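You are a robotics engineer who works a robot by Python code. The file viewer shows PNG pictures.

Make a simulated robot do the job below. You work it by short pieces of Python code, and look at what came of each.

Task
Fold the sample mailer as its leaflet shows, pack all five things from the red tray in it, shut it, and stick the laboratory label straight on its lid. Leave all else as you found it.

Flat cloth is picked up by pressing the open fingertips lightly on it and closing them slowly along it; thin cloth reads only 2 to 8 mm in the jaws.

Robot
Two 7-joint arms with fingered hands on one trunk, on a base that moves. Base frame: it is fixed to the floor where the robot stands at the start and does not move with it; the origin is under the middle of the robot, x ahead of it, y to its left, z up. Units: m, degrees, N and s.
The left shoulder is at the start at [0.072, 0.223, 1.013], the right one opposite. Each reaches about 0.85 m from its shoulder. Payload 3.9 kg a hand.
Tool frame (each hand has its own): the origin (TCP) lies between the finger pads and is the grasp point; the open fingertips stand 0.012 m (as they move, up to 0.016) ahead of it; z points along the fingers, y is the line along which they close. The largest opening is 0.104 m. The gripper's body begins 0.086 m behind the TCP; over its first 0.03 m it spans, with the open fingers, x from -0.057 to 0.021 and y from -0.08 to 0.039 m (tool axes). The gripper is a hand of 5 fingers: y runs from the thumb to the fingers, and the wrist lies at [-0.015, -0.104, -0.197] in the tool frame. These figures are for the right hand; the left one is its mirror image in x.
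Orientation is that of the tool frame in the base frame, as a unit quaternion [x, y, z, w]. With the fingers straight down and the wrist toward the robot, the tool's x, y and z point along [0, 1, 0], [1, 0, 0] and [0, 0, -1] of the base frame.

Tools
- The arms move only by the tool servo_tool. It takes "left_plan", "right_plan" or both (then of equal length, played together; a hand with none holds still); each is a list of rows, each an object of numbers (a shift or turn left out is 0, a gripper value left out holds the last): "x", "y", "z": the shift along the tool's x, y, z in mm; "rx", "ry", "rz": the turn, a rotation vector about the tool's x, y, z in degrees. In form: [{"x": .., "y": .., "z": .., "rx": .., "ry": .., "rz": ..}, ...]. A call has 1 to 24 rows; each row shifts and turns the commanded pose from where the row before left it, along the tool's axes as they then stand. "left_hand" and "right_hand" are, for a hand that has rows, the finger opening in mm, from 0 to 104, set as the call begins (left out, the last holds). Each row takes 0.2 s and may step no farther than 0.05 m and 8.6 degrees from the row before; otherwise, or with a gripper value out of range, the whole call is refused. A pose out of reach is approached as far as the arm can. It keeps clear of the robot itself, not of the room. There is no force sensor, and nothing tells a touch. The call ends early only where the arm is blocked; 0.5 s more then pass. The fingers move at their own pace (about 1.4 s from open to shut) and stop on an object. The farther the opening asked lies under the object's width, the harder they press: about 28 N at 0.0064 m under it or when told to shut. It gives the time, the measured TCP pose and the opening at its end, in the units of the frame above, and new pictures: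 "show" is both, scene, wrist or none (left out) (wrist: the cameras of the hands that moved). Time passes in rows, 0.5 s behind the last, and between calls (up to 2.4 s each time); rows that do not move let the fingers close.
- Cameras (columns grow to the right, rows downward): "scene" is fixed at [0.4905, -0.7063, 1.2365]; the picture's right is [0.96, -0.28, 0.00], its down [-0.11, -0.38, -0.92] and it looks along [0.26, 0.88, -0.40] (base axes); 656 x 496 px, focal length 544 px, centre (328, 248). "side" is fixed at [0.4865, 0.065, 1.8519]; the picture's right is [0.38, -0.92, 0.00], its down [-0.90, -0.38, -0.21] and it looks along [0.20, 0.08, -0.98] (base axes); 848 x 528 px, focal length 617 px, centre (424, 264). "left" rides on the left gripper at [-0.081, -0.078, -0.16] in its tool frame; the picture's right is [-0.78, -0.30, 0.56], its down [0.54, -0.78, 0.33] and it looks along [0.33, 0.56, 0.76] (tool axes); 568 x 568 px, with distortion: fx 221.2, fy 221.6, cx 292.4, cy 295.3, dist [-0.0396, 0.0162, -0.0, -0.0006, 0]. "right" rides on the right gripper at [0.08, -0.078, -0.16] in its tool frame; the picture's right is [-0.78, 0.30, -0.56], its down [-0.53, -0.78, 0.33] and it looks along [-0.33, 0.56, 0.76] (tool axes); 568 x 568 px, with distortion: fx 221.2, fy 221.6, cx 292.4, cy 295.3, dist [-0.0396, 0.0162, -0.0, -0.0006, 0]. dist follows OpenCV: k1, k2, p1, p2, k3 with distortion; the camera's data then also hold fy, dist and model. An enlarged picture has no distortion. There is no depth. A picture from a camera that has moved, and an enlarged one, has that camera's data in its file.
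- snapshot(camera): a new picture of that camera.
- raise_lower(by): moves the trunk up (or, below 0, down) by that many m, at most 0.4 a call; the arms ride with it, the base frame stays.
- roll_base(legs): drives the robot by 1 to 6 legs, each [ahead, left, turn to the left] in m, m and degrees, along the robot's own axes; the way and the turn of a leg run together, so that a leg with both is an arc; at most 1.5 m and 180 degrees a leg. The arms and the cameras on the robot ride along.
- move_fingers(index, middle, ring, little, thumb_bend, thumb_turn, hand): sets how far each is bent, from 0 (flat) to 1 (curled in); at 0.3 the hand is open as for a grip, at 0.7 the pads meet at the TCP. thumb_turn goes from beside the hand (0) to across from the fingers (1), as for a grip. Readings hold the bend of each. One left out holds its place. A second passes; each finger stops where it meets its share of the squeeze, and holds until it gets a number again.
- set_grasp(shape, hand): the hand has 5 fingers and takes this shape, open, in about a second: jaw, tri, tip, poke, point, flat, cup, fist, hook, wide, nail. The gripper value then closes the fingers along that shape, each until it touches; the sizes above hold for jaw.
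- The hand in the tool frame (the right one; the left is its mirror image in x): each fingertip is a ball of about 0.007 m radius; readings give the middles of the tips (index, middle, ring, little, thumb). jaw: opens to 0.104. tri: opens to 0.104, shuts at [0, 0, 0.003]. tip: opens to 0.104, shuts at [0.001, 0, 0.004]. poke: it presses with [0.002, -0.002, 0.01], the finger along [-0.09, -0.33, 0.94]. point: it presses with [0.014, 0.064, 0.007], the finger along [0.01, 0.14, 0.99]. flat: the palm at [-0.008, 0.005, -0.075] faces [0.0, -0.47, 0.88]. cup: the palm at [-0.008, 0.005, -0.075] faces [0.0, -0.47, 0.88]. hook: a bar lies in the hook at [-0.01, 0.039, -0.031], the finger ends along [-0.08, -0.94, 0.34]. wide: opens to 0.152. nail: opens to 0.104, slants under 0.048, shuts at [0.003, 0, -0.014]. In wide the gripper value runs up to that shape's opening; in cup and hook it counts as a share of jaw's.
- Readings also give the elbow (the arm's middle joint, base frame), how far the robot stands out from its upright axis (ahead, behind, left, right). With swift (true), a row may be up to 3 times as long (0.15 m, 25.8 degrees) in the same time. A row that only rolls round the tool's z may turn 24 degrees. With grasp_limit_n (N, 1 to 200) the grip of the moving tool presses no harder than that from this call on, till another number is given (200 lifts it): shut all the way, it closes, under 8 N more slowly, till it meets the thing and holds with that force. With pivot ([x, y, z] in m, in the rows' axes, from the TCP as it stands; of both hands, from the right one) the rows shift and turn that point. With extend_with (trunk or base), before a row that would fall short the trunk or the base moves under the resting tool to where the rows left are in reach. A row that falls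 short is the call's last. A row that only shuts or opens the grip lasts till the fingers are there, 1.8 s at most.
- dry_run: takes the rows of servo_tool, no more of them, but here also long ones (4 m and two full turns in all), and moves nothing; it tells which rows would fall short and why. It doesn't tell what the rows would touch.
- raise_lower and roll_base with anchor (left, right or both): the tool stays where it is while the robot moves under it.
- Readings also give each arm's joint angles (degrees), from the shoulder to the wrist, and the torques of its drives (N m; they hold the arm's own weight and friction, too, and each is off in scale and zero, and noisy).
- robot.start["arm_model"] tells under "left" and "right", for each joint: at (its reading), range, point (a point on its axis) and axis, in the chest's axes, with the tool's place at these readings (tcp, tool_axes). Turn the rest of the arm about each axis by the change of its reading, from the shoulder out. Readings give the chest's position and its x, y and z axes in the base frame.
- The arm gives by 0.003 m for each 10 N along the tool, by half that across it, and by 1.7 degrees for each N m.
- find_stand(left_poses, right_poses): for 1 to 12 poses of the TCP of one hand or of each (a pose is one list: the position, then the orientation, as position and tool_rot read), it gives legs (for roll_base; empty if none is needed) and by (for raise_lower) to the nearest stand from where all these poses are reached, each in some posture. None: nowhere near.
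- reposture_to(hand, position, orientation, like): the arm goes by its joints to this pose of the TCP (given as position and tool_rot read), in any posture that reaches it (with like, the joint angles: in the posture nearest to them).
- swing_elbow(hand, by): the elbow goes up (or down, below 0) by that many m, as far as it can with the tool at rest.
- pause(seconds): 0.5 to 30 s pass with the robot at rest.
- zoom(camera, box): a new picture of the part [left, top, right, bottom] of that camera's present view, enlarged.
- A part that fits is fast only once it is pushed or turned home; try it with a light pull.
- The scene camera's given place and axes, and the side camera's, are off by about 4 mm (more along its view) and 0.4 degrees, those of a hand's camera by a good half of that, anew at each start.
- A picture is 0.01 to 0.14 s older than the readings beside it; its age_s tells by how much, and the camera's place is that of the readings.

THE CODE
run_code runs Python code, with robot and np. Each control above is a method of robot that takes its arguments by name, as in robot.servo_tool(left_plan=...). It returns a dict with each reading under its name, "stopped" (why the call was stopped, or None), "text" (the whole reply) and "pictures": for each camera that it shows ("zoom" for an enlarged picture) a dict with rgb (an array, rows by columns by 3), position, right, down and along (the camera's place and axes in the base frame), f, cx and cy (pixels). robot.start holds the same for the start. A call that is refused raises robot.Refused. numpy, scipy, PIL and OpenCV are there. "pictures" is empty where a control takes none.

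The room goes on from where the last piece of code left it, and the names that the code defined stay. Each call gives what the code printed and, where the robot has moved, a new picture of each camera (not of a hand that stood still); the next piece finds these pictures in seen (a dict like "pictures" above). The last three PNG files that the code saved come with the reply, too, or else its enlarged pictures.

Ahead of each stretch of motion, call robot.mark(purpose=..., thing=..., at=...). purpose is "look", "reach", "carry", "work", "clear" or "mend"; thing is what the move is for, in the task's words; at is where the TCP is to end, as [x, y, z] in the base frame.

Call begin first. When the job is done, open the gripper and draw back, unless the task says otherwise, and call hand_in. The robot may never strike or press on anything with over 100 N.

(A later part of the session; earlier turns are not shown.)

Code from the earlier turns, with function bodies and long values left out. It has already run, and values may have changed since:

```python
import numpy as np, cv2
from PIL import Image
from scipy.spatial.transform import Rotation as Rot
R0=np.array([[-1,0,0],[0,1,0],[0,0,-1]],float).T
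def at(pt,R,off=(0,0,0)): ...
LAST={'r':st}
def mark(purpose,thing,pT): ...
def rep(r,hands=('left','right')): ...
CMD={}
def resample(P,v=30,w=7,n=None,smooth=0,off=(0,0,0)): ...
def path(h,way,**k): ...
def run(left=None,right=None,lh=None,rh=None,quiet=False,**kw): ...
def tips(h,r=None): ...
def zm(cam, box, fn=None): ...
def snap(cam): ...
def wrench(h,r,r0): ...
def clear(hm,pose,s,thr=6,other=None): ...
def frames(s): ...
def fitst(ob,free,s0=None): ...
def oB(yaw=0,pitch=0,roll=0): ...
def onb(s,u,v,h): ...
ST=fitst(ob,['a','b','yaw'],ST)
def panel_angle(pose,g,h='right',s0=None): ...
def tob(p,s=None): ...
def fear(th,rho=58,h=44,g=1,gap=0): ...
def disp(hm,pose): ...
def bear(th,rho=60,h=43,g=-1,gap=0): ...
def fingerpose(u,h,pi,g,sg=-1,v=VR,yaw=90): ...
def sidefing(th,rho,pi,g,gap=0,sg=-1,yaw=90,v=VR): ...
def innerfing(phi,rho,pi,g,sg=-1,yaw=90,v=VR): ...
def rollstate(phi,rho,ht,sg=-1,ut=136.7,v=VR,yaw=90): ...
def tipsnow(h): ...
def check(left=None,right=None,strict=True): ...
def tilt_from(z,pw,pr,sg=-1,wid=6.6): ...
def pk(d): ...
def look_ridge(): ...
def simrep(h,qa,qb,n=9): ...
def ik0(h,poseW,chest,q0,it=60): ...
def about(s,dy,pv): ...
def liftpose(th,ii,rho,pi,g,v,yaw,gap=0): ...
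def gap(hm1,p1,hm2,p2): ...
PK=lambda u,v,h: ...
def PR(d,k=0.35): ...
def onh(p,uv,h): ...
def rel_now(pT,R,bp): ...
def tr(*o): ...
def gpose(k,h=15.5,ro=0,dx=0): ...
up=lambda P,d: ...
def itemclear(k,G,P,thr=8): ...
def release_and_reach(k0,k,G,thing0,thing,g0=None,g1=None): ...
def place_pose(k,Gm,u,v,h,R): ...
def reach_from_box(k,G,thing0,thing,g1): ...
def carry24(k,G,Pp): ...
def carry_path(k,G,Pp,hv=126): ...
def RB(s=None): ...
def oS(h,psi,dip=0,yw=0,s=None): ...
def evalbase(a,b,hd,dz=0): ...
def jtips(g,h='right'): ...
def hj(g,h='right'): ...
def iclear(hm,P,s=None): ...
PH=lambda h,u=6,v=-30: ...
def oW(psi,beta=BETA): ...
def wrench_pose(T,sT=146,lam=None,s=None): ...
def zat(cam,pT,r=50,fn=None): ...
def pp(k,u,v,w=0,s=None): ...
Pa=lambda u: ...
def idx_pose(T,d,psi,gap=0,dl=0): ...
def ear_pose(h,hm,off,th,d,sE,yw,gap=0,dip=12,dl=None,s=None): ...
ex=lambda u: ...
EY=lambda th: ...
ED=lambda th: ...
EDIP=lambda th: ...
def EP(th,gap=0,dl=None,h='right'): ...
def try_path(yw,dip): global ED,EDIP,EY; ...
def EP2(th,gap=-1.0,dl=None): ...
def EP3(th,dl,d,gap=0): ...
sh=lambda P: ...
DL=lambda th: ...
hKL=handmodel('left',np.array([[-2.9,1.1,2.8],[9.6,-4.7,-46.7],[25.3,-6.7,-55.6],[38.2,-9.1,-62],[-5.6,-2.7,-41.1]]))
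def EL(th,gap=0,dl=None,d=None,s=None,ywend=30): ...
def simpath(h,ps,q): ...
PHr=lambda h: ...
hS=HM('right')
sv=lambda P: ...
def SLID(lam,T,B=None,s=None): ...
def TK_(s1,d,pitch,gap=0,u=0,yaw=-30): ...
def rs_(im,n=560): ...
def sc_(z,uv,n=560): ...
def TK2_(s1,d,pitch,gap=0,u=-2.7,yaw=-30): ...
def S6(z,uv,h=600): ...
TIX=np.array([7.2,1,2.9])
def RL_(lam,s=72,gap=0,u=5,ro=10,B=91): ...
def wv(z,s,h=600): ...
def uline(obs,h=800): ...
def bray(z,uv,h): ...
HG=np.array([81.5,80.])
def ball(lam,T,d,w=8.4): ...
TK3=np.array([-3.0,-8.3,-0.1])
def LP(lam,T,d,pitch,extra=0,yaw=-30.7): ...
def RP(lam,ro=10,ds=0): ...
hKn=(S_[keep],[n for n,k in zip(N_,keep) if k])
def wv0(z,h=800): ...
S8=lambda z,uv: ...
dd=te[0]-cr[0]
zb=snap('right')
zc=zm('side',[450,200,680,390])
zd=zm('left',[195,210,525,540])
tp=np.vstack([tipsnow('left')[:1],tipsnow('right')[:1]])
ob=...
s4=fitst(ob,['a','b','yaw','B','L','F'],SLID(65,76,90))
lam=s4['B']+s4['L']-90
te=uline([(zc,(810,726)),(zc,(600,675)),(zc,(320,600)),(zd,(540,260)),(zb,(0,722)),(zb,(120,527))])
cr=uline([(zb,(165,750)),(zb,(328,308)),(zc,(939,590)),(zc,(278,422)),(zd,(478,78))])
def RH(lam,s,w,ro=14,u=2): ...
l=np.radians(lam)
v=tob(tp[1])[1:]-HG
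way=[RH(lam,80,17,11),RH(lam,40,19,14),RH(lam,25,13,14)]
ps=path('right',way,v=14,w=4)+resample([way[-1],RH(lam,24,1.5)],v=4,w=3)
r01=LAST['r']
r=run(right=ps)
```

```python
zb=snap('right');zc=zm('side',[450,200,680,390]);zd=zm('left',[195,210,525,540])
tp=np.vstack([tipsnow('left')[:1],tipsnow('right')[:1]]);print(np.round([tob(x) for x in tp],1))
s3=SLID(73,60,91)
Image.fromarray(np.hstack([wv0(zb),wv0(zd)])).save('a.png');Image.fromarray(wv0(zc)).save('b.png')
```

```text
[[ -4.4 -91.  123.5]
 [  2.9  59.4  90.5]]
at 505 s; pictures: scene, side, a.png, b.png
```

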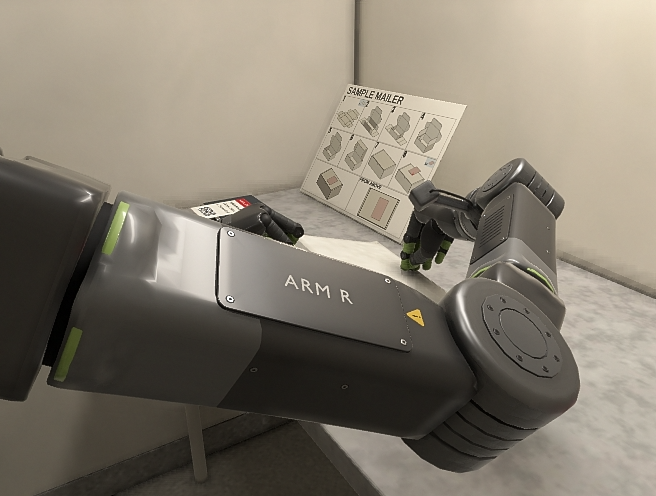

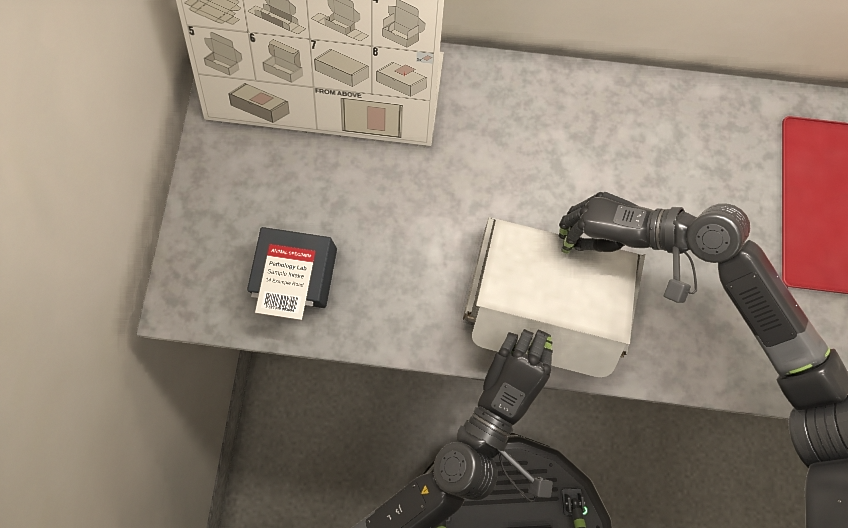

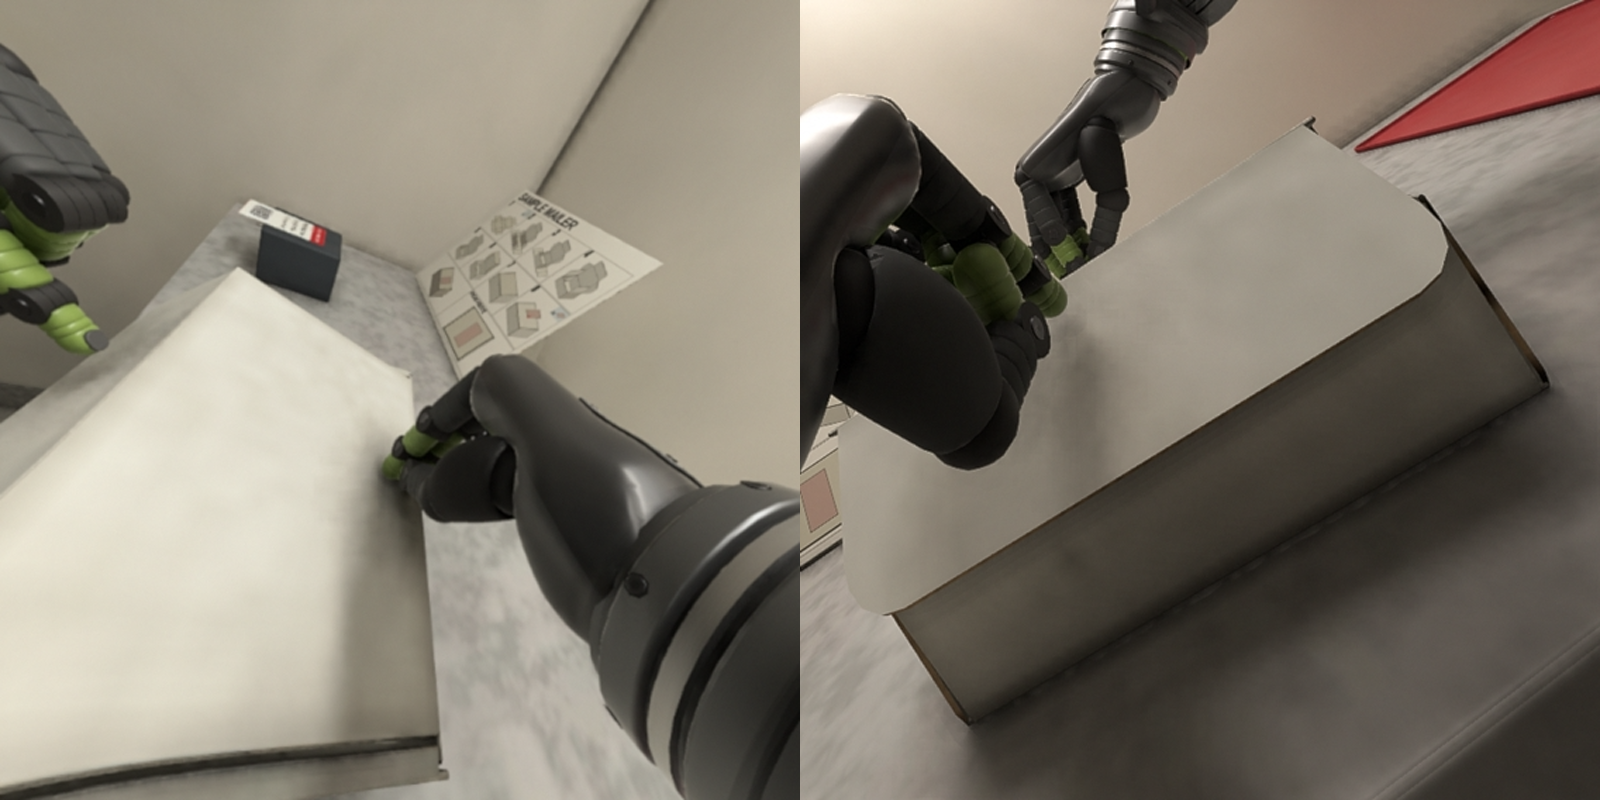

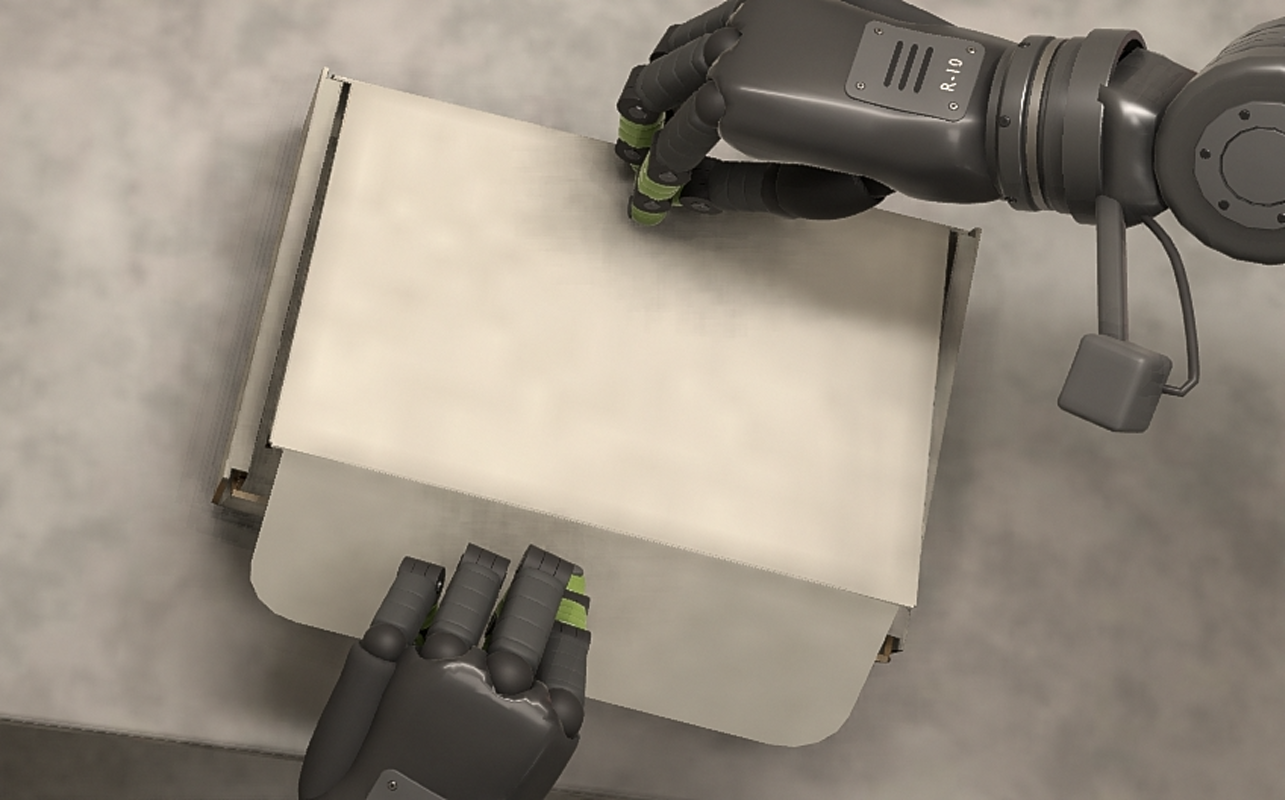

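```python
ob=[(zd,S8(zd,(622,196)),'F',(125.3,-162,0)),(zd,S8(zd,(170,725)),'SL',(-128,-82.6,-1)),(zd,S8(zd,(748,386)),'SR',(128,-82.6,-1)),
(zc,S8(zc,(326,69)),'B',(-127,163,0)),(zc,S8(zc,(979,229)),'B',(127,163,0)),(zc,S8(zc,(213,500)),'F',(-125.3,-162,0)),(zc,S8(zc,(888,661)),'F',(125.3,-162,0)),
(zb,S8(zb,(447,772)),'B',(127,163,0)),(zb,S8(zb,(410,374)),'B',(-127,163,0)),(zb,S8(zb,(238,268)),'L',(-119,321,-1)),(zd,S8(zd,(513,120)),'L',(119,321,-1)),(zc,S8(zc,(270,444)),'L',(-119,321,-1)),(zc,S8(zc,(915,606)),'L',(119,321,-1))]
s4=fitst(ob,['a','b','yaw','B','L','F'],SLID(73,60,90));lam=s4['B']+s4['L']-90;print(lam);ST.update(s4)
te=uline([(zc,(780,745)),(zc,(600,700)),(zc,(310,625)),(zd,(600,305)),(zd,(350,455)),(zd,(120,600))]);print('tuck edge',te)
cr=uline([(zb,(238,268)),(zb,(0,495)),(zc,(915,606)),(zc,(270,444)),(zd,(513,120))]);print('crease',cr)
print('hinge',uline([(zb,(438,738)),(zb,(410,378)),(zb,(430,600)),(zc,(350,80)),(zc,(950,228))]))
dd=te[0]-cr[0];print('len',np.linalg.norm(dd),'ang',np.degrees(np.arctan2(-dd[0],dd[1])))
print(np.round([tob(x) for x in tp],1),np.round(tob(tips('right')[0]),1),np.round(tob(tips('right')[1]),1),np.round(tob(CMD['right'][0]+CMD['right'][1]@TIX),1))
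print(r01['right_joint torques'],r['right_joint torques'])
```

```text
{'a': -36.8, 'b': 162.0, 'yaw': -7.0, 'B': 89.8, 'L': 74.6, 'F': 84.6} res mm [3.3 1.5 2.2 2.7 2.5 7.2 1.1 2.  1.  3.5 0.8 0.9 2.1]
74.37000399036049
tuck edge (array([-126.8,   72. ]), array([ 0.1,  0.3, -0.4,  0.4, -0.6,  0.2]))
crease (array([-73.4, 125.1]), array([ 0.3,  1.5, -0.6, -1.1,  1.2]))
hinge (array([82.5, 76.6]), array([ 1.1, -0.4, -0.6, -0.7,  0.6]))
len 75.30717097328778 ang 134.83860386487962
[[ -5.3 -95.3 123.5]
 [  3.   55.1  90.5]] [ 0.7 55.4 95.5] [ 1.4 73.3 92.4] [ 1.9 56.9 92.1]
[17.5, 1.36, 4.88, 2.74, 0.59, 0.64, -0.12] [16.13, 0.25, 1.7, 2.84, 0.22, -0.26, -0.19]
at 505 s; pictures: none, as the robot has not moved
```

```python
ST['T']=60.4;RBm=frames(ST)['base'][:3,:3];HG=np.array([84.,80.])
OFFL=np.array([0,2.8,0]);OFFR=np.array([0,1.5,1.2])
def LB(vh,pitch,yaw=-15,u=0): return at(onb(ST,u,vh[0],vh[1])+OFFL,oB(yaw,pitch),TK3)
def RBk(v,h,ro=13,u=1): return at(onb(ST,u,v,h)+OFFR,oB(80,18,ro),TIX)
cb=ball(62,66,64);print(cb)
Lc=LB(cb,54)
pl=path('left',[Lc],v=8,w=3)
way=[RBk(60,103),RBk(74,112),RBk(98,106),RBk(107,88),RBk(104,66)]
pr=path('right',way[:1],v=4,w=3)+resample(way,v=12,w=4)+resample([way[-1],RBk(95,62)],v=5,w=3)
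pr=[CMD['right']]*3+pr
s_=SLID(62,66,86)
for P_ in pl: print('L',np.round(tob(P_[0])),clear(hKL,P_,ST,8))
for P_ in pr[3:]: print(np.round(tob(P_[0])),clear(hS,P_,s_,6))
check(left=pl,right=pr)
mark('mend','mailer: catch the tuck and back the box against sliding',pr[-1][0]);r01=LAST['r']
r=run(left=pl,right=pr);print(r['left_fingertips'][0],r['right_fingertips'][:2])
print(np.round([tob(tips(h)[0]) for h in('left','right')],1))
```

```text
[-112.87585948  122.33240596]
L [  -5. -100.  127.] []
L [  -2. -105.  129.] []
[ 5. 65. 96.] ['B:ringT 5', 'L:idxT -7']
[ 5. 66. 99.] ['L:idxT -4']
[  4.  67. 102.] ['L:idxT -1']
[  4.  69. 105.] ['L:idxT 2']
[  4.  79. 111.] []
[  4.  90. 112.] []
[  4. 101. 109.] []
[  4. 110. 102.] []
[  4. 115.  91.] []
[  4. 114.  80.] []
[  4. 113.  68.] []
[  4. 108.  66.] []
[  4. 104.  64.] ['B:idxT 3', 'L:thP 6']
t 511.9 stopped: None
left [-51.5  56.6 129.7] [-22.1  53.9   0.1]  meas-cmd [-0.1 -1.8  0.7] rot [-0.   0.1 -0.2] fk-meas [-0.6 -1.9  0. ] open 0.0001 
   q [12.7, 29.1, -45.9, 127.6, -26.3, -31.8, 50.5] tq [7.9, 0.73, 3.29, 5.63, -0.38, 0.52, 0.02] elbow [-358. -345.   72.]
right [-21.5 261.7  61.6] [72.7 18.  13.2]  meas-cmd [-1.2 -2.6 -2.4] rot [-0.2  0.  -0.4] fk-meas [ 0.1 -2.1  1.3] open 0.0 
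   q [64.7, 19.4, -53.0, 47.6, 102.6, -59.7, -50.6] tq [21.29, 0.34, 3.24, 3.66, 0.9, 0.4, -0.13] elbow [284. -11. 224.]
[-0.0022, -0.0004, 0.0031] [[0.0073, -0.0001, 0.0032], [-0.0106, 0.0027, 0.0027]]
[[   0.9 -104.7  127.5]
 [   0.8   93.4   60.3]]
at 512 s; pictures: scene, right, left, side
```

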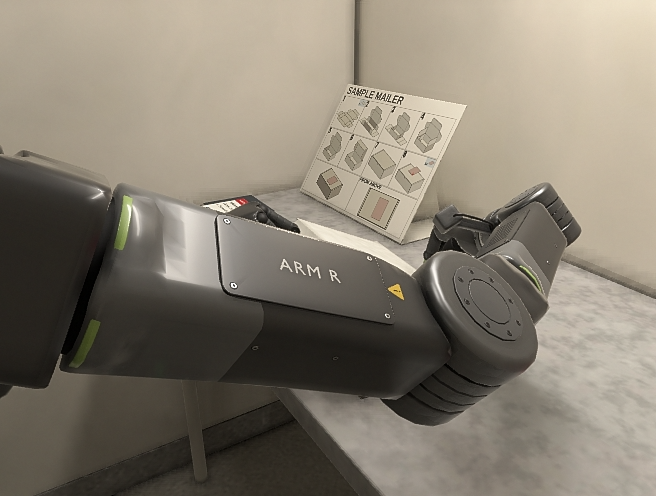

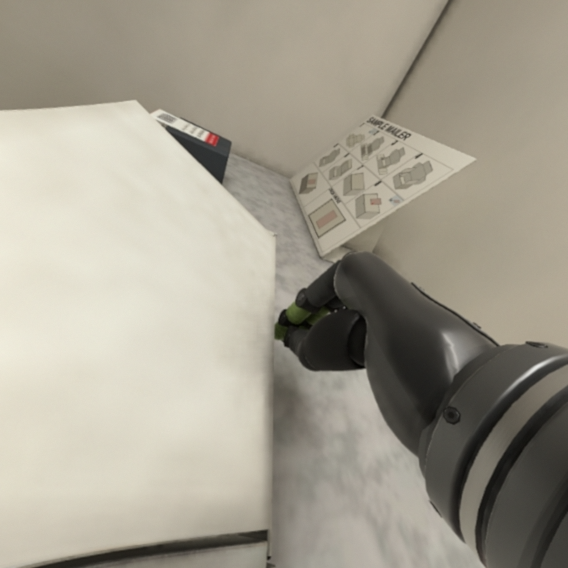

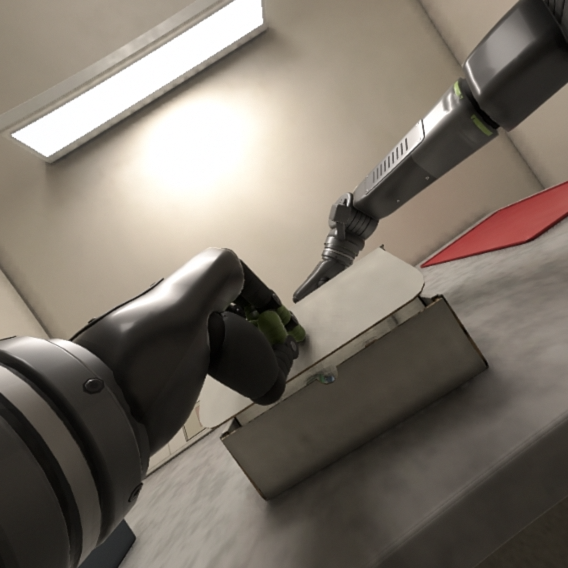

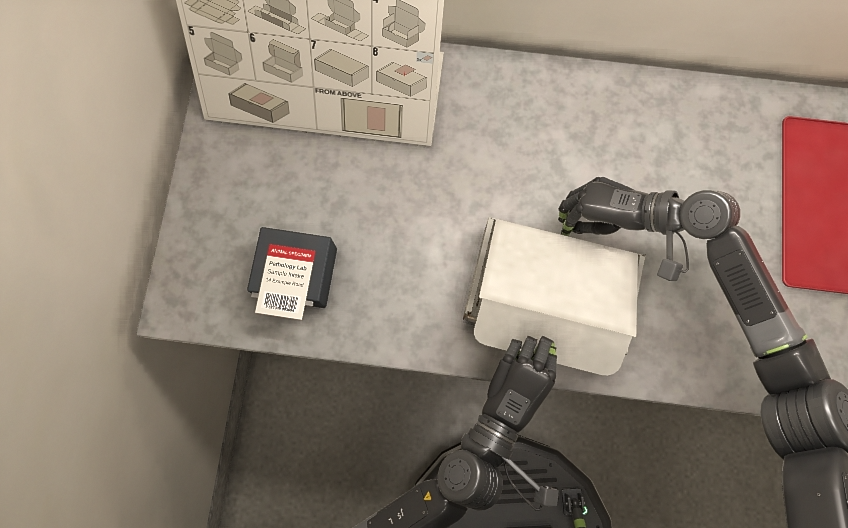

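```python
zb=snap('right');zc=zm('side',[450,200,680,390]);zd=zm('left',[195,210,525,540])
tp=np.vstack([tipsnow('left')[:1],tipsnow('right')[:1]]);print(np.round([tob(x) for x in tp],1))
Image.fromarray(np.hstack([wv0(zb),wv0(zd)])).save('a.png');Image.fromarray(wv0(zc)).save('b.png')
```

```text
[[   2.4 -104.6  127.5]
 [   1.7   93.7   61.5]]
at 515 s; pictures: scene, side, a.png, b.png
```

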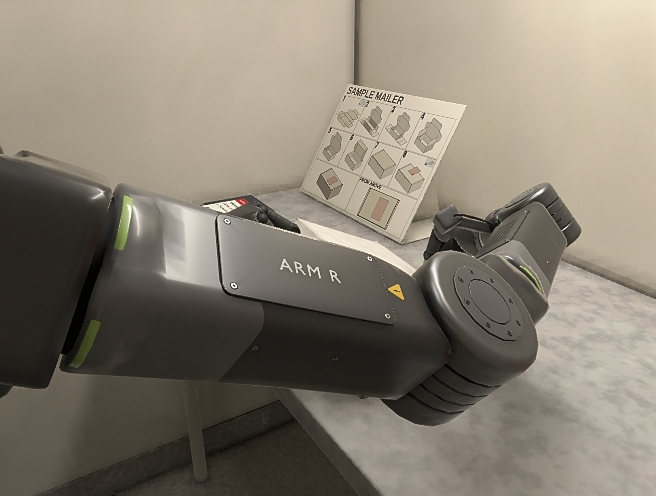

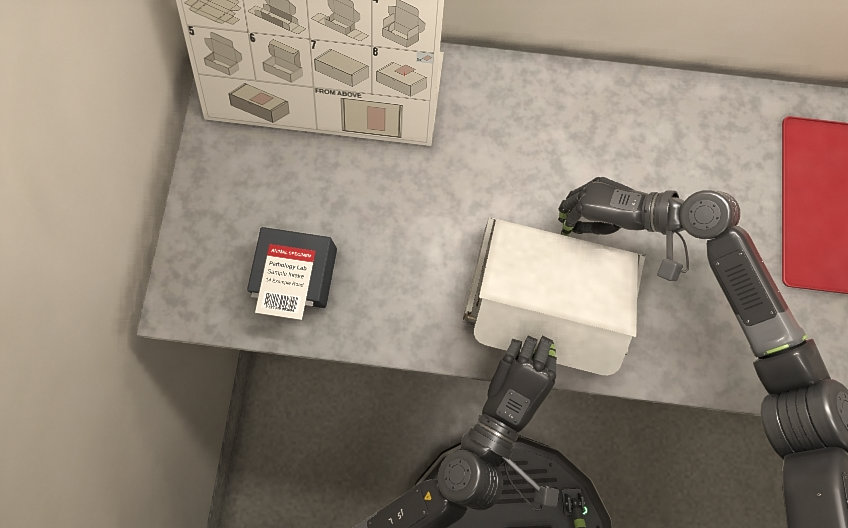

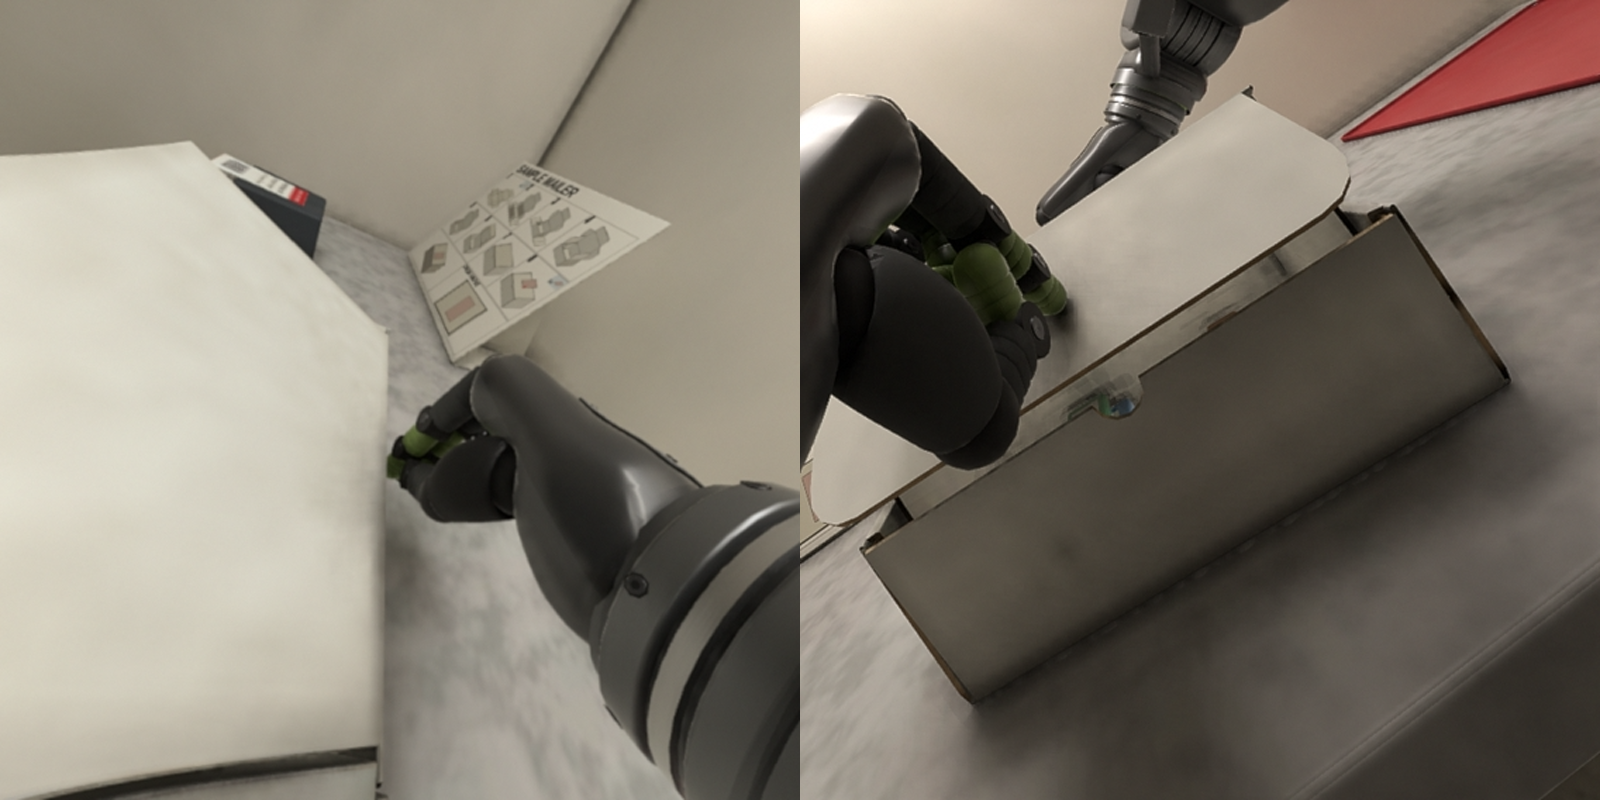

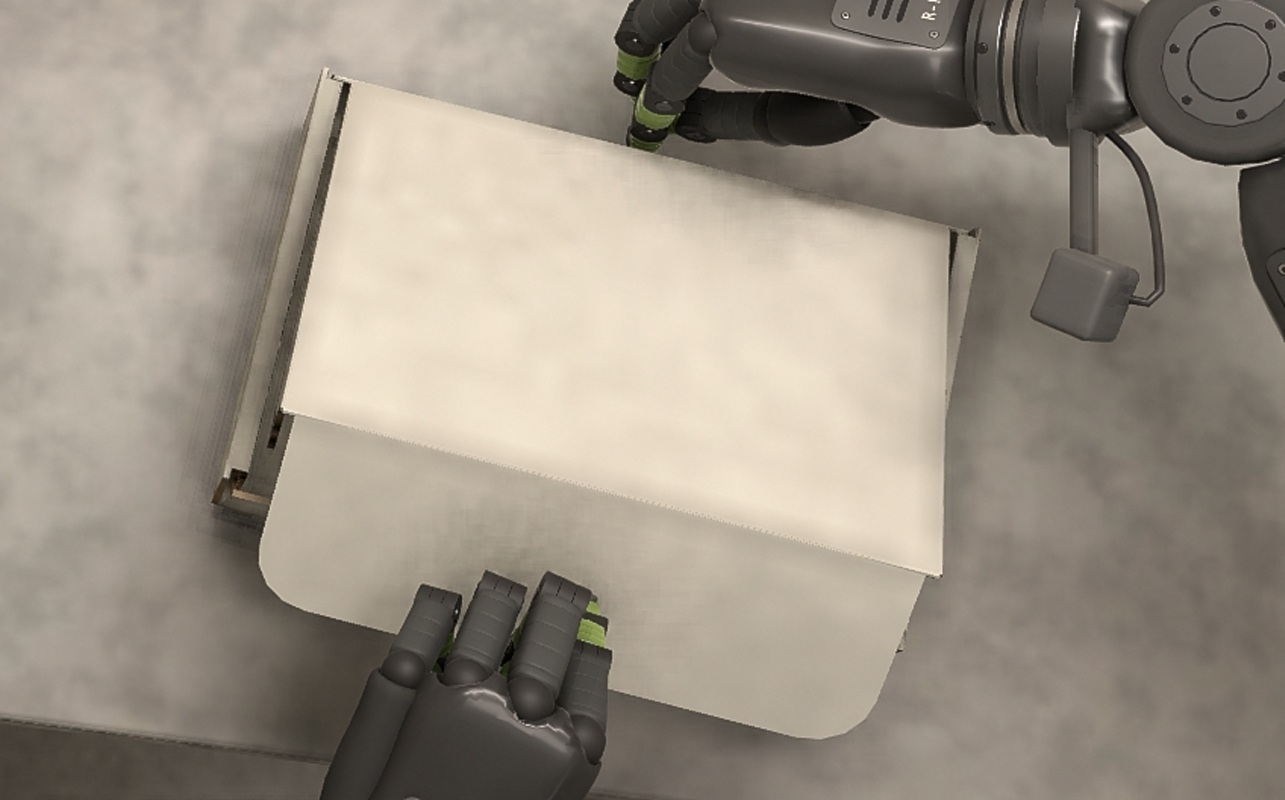

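```python
te=uline([(zc,(810,738)),(zc,(620,692)),(zc,(315,613)),(zd,(520,218)),(zd,(300,356)),(zd,(80,500))]);print('tuck edge',te)
cr=uline([(zb,(190,142)),(zb,(0,156)),(zc,(942,576)),(zc,(281,411)),(zd,(450,88))]);print('crease',cr)
print('wall top',uline([(zd,(560,232)),(zd,(380,348)),(zd,(200,460)),(zd,(100,526)),(zc,(240,500))]))
dd=te[0]-cr[0];ang=np.degrees(np.arctan2(-dd[0],dd[1]));HG=np.array([81.5,80.]);v=cr[0]-HG;lam=np.degrees(np.arctan2(-v[0],v[1]));print('len',np.linalg.norm(dd),np.linalg.norm(v),'lam',lam,'T',ang-lam)
b=tob(tp[0])[1:]-cr[0];t=np.radians(ang);print('d,w',b@[-np.sin(t),np.cos(t)],b@[np.cos(t),np.sin(t)])
for l,T,d in[(63,63,50),(61,75,53),(60,87,52),(60,96,51),(60,102,50),(63,102,50),(68,102,50)]:
    print(l,T,np.round(ball(l,T,d),1),'tip',np.round(ball(l,T,75.5,1.5),1))
```

```text
tuck edge (array([-125.5,  105.9]), array([-0.2,  0.5, -0.3,  1. , -0.5, -0.5]))
crease (array([-64. , 148.5]), array([-0.1,  0.3,  0.2, -0.2,  0.1]))
wall top (array([-88.3,  81. ]), array([ 0.7,  0.6, -0.8, -0.4, -0. ]))
len 74.81316729025713 160.8182203607539 lam 64.78939500767898 T 59.920289535039814
d,w 45.304661195915955 5.835805753668673
63 63 [-106.4  130. ] tip [-123.   109.5]
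61 75 [-101.3  125.3] tip [-112.   104.3]
60 87 [-92.4 121. ] tip [-99.4  97.5]
60 96 [-85.5 116.8] tip [-89.1  91.6]
60 102 [-80.5 115. ] tip [-81.8  88.7]
63 102 [-82.1 106.5] tip [-82.1  80.1]
68 102 [-83.8  92.2] tip [-81.4  65.8]
at 515 s; pictures: none, as the robot has not moved
```

```python
TKU=np.array([-2.2,-0.4,3.1]);L0=CMD['left'];Lt0=L0[0]+L0[1]@TKU;b0=ball(64.8,60,45.3)
def LQ(lam,T,d,pitch,fl,du=-1,dv=0,yaw=-15):
    db=ball(lam,T,d)-b0;return at(Lt0+RBm@np.array([du,db[0]+dv,db[1]]),oB(yaw,pitch),TKU+(TK3-TKU)*fl)
KK=np.array([(64.8,60,45.3,54,0),(65,70,47.5,55,.3),(64.5,81,46.5,56,.9),(60,91,44.5,57,1)])
tt=np.linspace(0,3,11)[1:];KI=np.array([np.interp(tt,range(4),KK[:,i]) for i in range(5)]).T
pl=[LQ(*k) for k in KI];pr=path('right',[RBk(91.5,63)],v=1.2,w=3)
for k,a in zip(KI,pl): print(np.round(k,1),np.round(tob(a[0])),clear(hKn,a,SLID(k[0],k[1],90),12))
check(left=pl,right=pr)
mark('work','mailer lid: fold the tuck in behind the front wall',pl[-1][0])
r=run(left=pl,right=pr);print(r['left_fingertips'][0])
print(np.round([tob(tips(h)[0]) for h in('left','right')],1),ball(*KI[-1][:3]))
zc=zm('side',[450,200,680,390]);zd=zm('left',[195,210,525,540]);zb=snap('right')
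Image.fromarray(np.hstack([wv0(zb),wv0(zd)])).save('a.png');Image.fromarray(wv0(zc)).save('b.png')
```

```text
[64.9 63.  46.  54.3  0.1] [  -3. -103.  127.] []
[64.9 66.  46.6 54.6  0.2] [  -3. -102.  124.] []
[65.  69.  47.3 54.9  0.3] [  -3. -101.  122.] []
[64.9 72.2 47.3 55.2  0.4] [ -3. -98. 121.] []
[64.8 75.5 47.  55.5  0.6] [ -2. -95. 120.] []
[64.6 78.8 46.7 55.8  0.8] [ -2. -91. 120.] []
[64.  82.  46.3 56.1  0.9] [ -2. -88. 120.] []
[62.7 85.  45.7 56.4  0.9] [ -2. -85. 123.] []
[61.4 88.  45.1 56.7  1. ] [ -2. -82. 127.] []
[60.  91.  44.5 57.   1. ] [ -2. -78. 130.] []
t 520.3 stopped: None
Traceback (most recent call last):
  File "code302", line 10, in <module>
    r=run(left=pl,right=pr);print(r['left_fingertips'][0])
  File "code22", line 55, in run
    if not quiet: rep(r,list(pl))
                  ~~~^^^^^^^^^^^^
  File "code20", line 20, in rep
    print(h,np.round(p,1),ang(R),s,'fk-meas',np.round(pf-p,1),'open',r[h+'_opening'],'\n   q',r[h+'_joint angles'],'tq',r[h+'_joint torques'],'elbow',np.round(w2t(r[h+'_elbow'])))
                          ~~~^^^
TypeError: 'numpy.float64' object is not callable
at 520 s; pictures: scene, left, side
```

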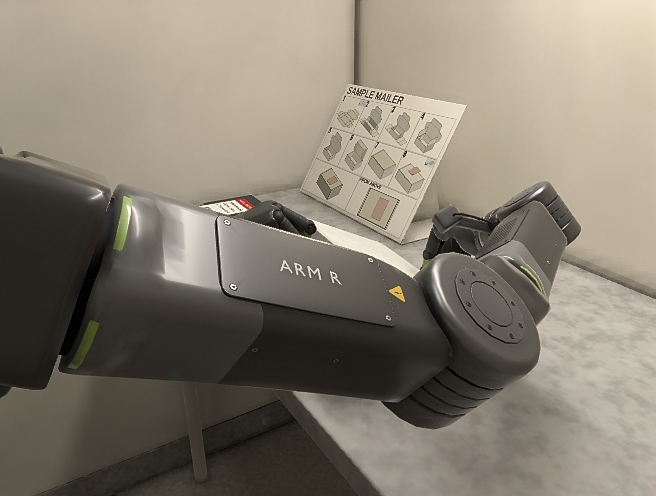

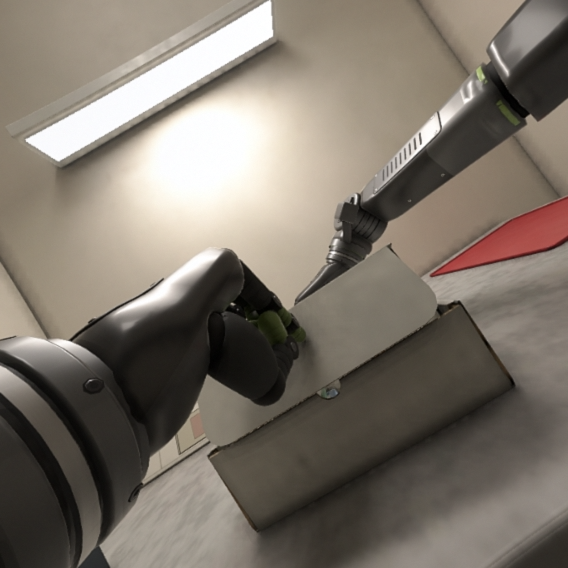

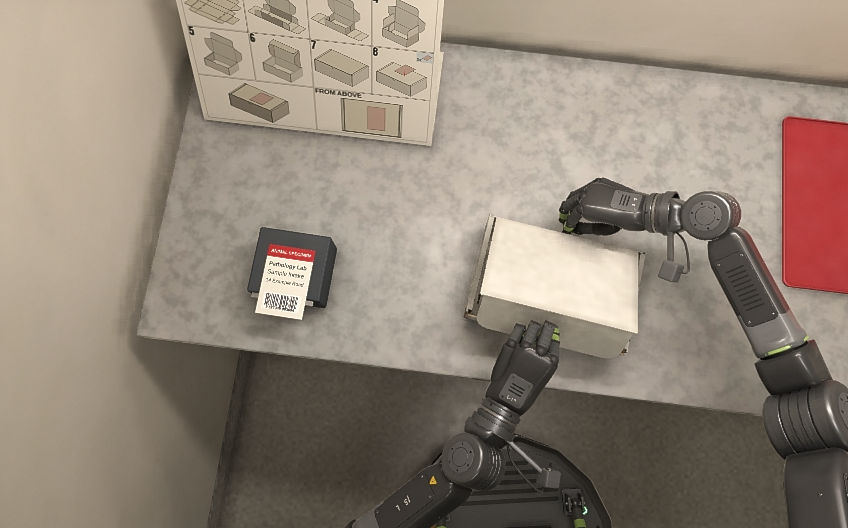

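```python
def ang(R):
    y,ro,p=Rot.from_matrix(R@R0.T).as_euler('ZYX',degrees=True);return np.round([y,p,ro],1)
r=LAST['r'];rep(r,['left','right']);print(r['left_fingertips'][0])
print(np.round([tob(tips(h)[0]) for h in('left','right')],1),np.round([tob(tipsnow(h)[0]) for h in('left','right')],1),ball(*KI[-1][:3]))
zc=zm('side',[450,200,680,390]);zd=zm('left',[195,210,525,540]);zb=snap('right')
Image.fromarray(np.hstack([wv0(zb),wv0(zd)])).save('a.png');Image.fromarray(wv0(zc)).save('b.png')
```

```text
t 520.3 stopped: None
left [-47.5  80.8 131.2] [-22.4  56.8  -0.2]  meas-cmd [ 0.8 -3.6  1.5] rot [-0.3 -0.1 -0.4] fk-meas [-0.  -2.   0.8] open 0.0001 
   q [13.8, 25.8, -44.2, 122.4, -28.2, -26.5, 51.7] tq [8.6, 0.41, 4.36, 4.3, -0.51, 0.17, -0.04] elbow [-343. -336.   66.]
right [-21.  260.5  63.2] [72.9 18.  13.1]  meas-cmd [-0.3 -0.4 -1.8] rot [-0.1  0.  -0.1] fk-meas [-0.5 -2.6  2.3] open 0.0 
   q [64.6, 19.8, -53.0, 48.7, 102.4, -59.7, -50.2] tq [19.86, -0.48, 2.34, 4.43, 1.41, -0.64, 0.05] elbow [284. -10. 222.]
[-0.0033, -0.0011, 0.002]
[[  2.7 -81.7 129.2]
 [  1.4  92.2  61.9]] [[  1.3 -78.1 129.5]
 [  1.2  90.7  62.5]] [-85.98489825 125.15182384]
at 524 s; pictures: scene, side, a.png, b.png
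```

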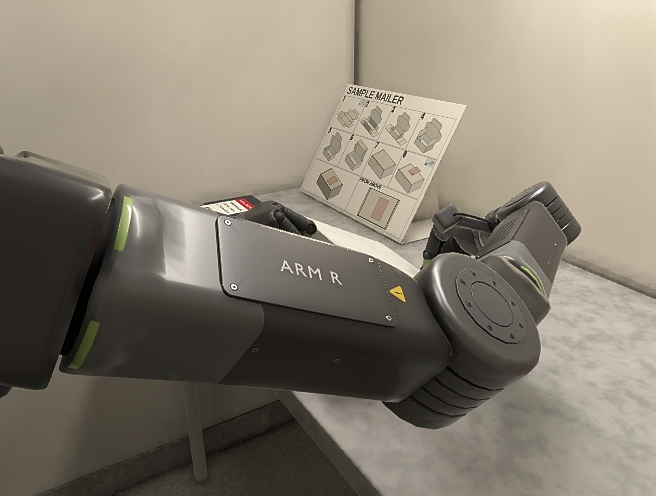

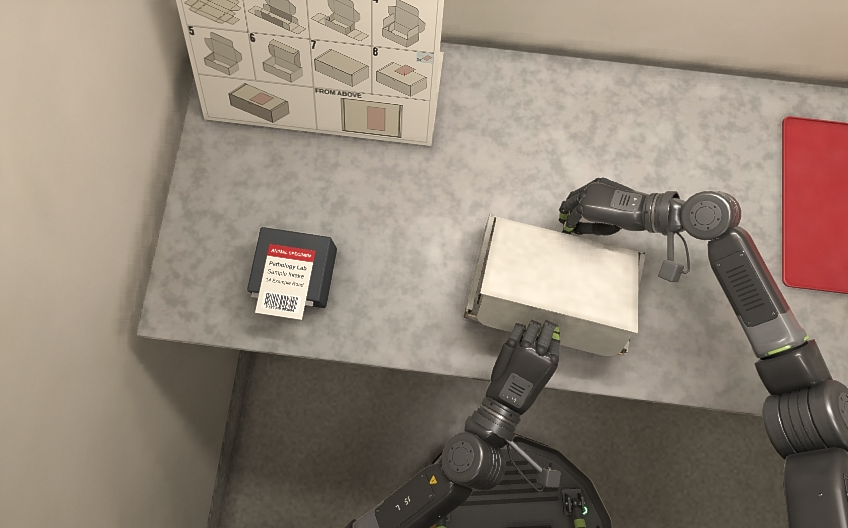

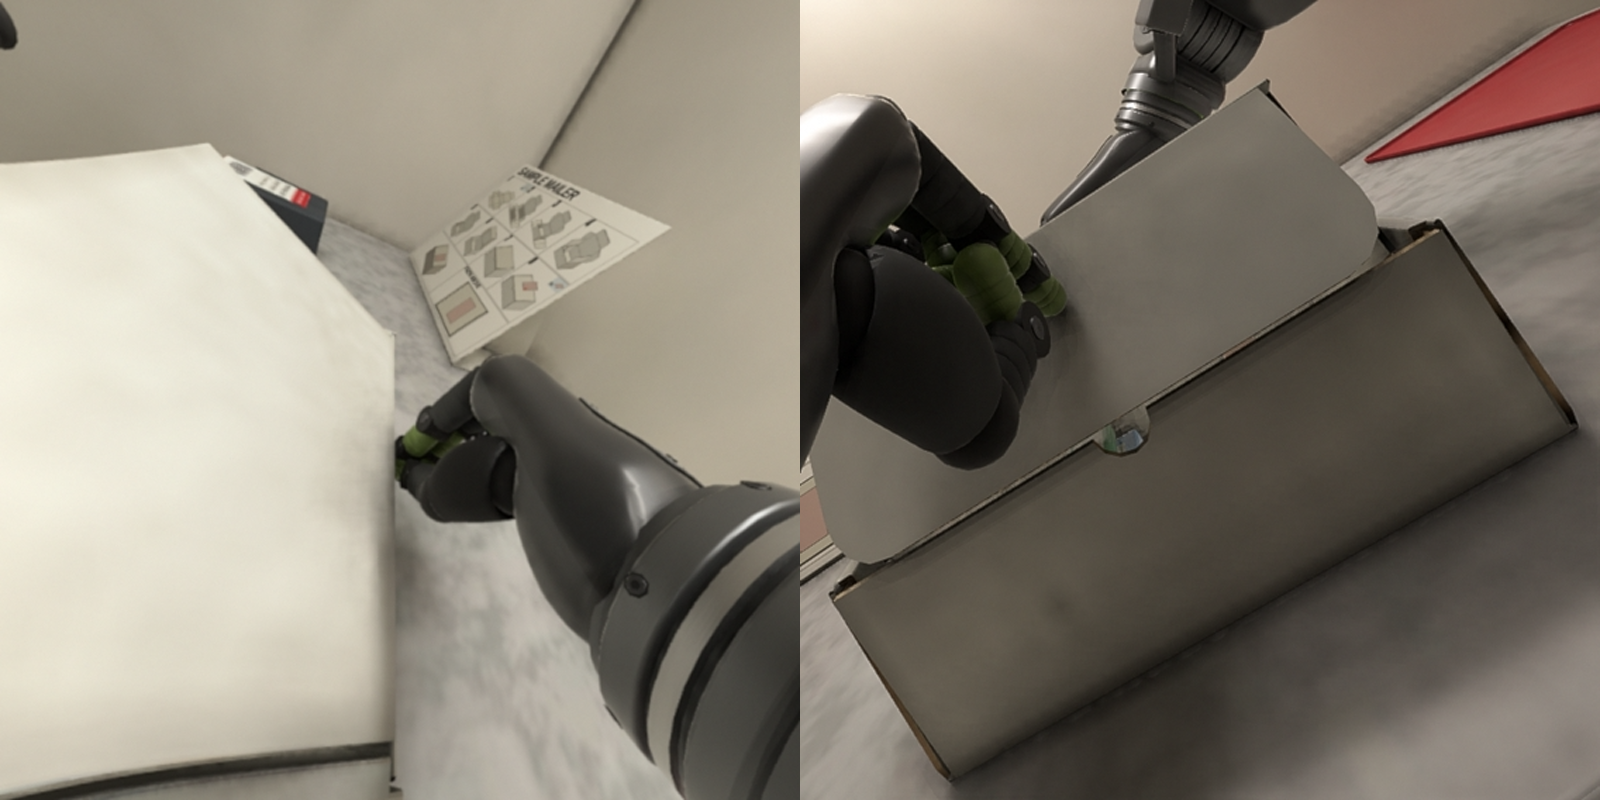

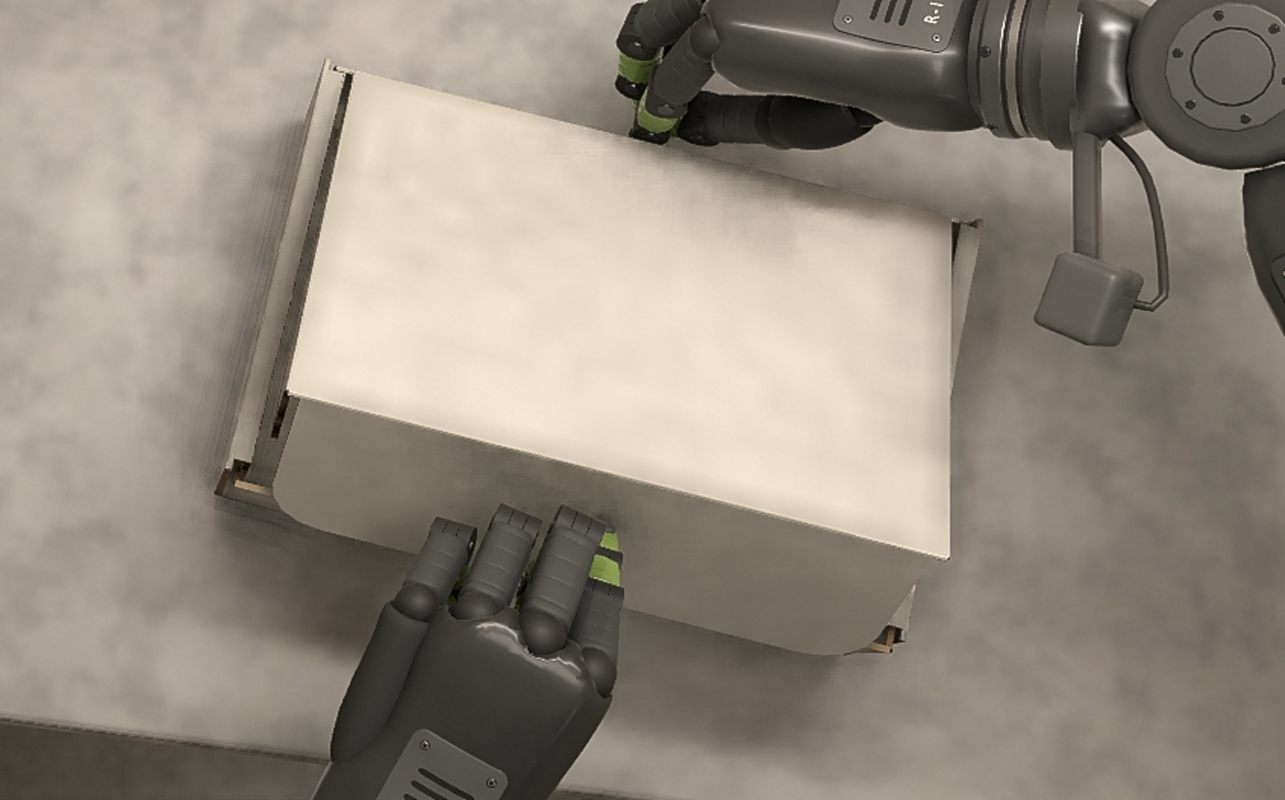

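```python
ze=zm('left',[360,300,450,390]);zf=zm('left',[205,400,295,490])
Image.fromarray(np.hstack([wv0(ze),wv0(zf)])).save('a.png')
te=uline([(zc,(800,652)),(zc,(640,611)),(zc,(320,528)),(zd,(540,276)),(zd,(400,368)),(zd,(150,526))]);print('tuck edge',te)
cr=uline([(zb,(210,144)),(zb,(0,164)),(zc,(949,558)),(zc,(287,392)),(zd,(468,81))]);print('crease',cr)
wt=uline([(zd,(580,264)),(zd,(400,376)),(zd,(200,498)),(zd,(70,577)),(zc,(250,490)),(zc,(875,648))]);print('wall top',wt)
print('hinge',uline([(zb,(392,742)),(zb,(394,337)),(zb,(394,600)),(zc,(355,72)),(zc,(950,218))]))
dd=te[0]-cr[0];an=np.degrees(np.arctan2(-dd[0],dd[1]));hg=np.array([85.,80.]);v=cr[0]-hg;lam=np.degrees(np.arctan2(-v[0],v[1]));print('len',np.linalg.norm(dd),np.linalg.norm(v),'lam',lam,'T',an-lam)
bb=tob(tips('left')[0])[1:]-cr[0];t=np.radians(an);print('d,w',bb@[-np.sin(t),np.cos(t)],bb@[np.cos(t),np.sin(t)])
```

```text
tuck edge (array([-92.5,  84. ]), array([ 0.6,  0.2, -0.8, -1.2,  0.2,  1.1]))
crease (array([-57.9, 151.8]), array([ 0.4,  0.6,  0.1, -0.6,  0.9]))
wall top (array([-83.7,  78.6]), array([ 0.1,  0.3, -0. , -0.4, -0.4,  0.4]))
hinge (array([90.3, 63.8]), array([ 1.3, -1.3,  0.3, -0.6,  0.4]))
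len 76.11832893594027 159.92388814683065 lam 63.32279279822376 T 89.64087352013937
d,w 30.94966988265683 10.920083828075372
at 526 s; pictures: a.png
```

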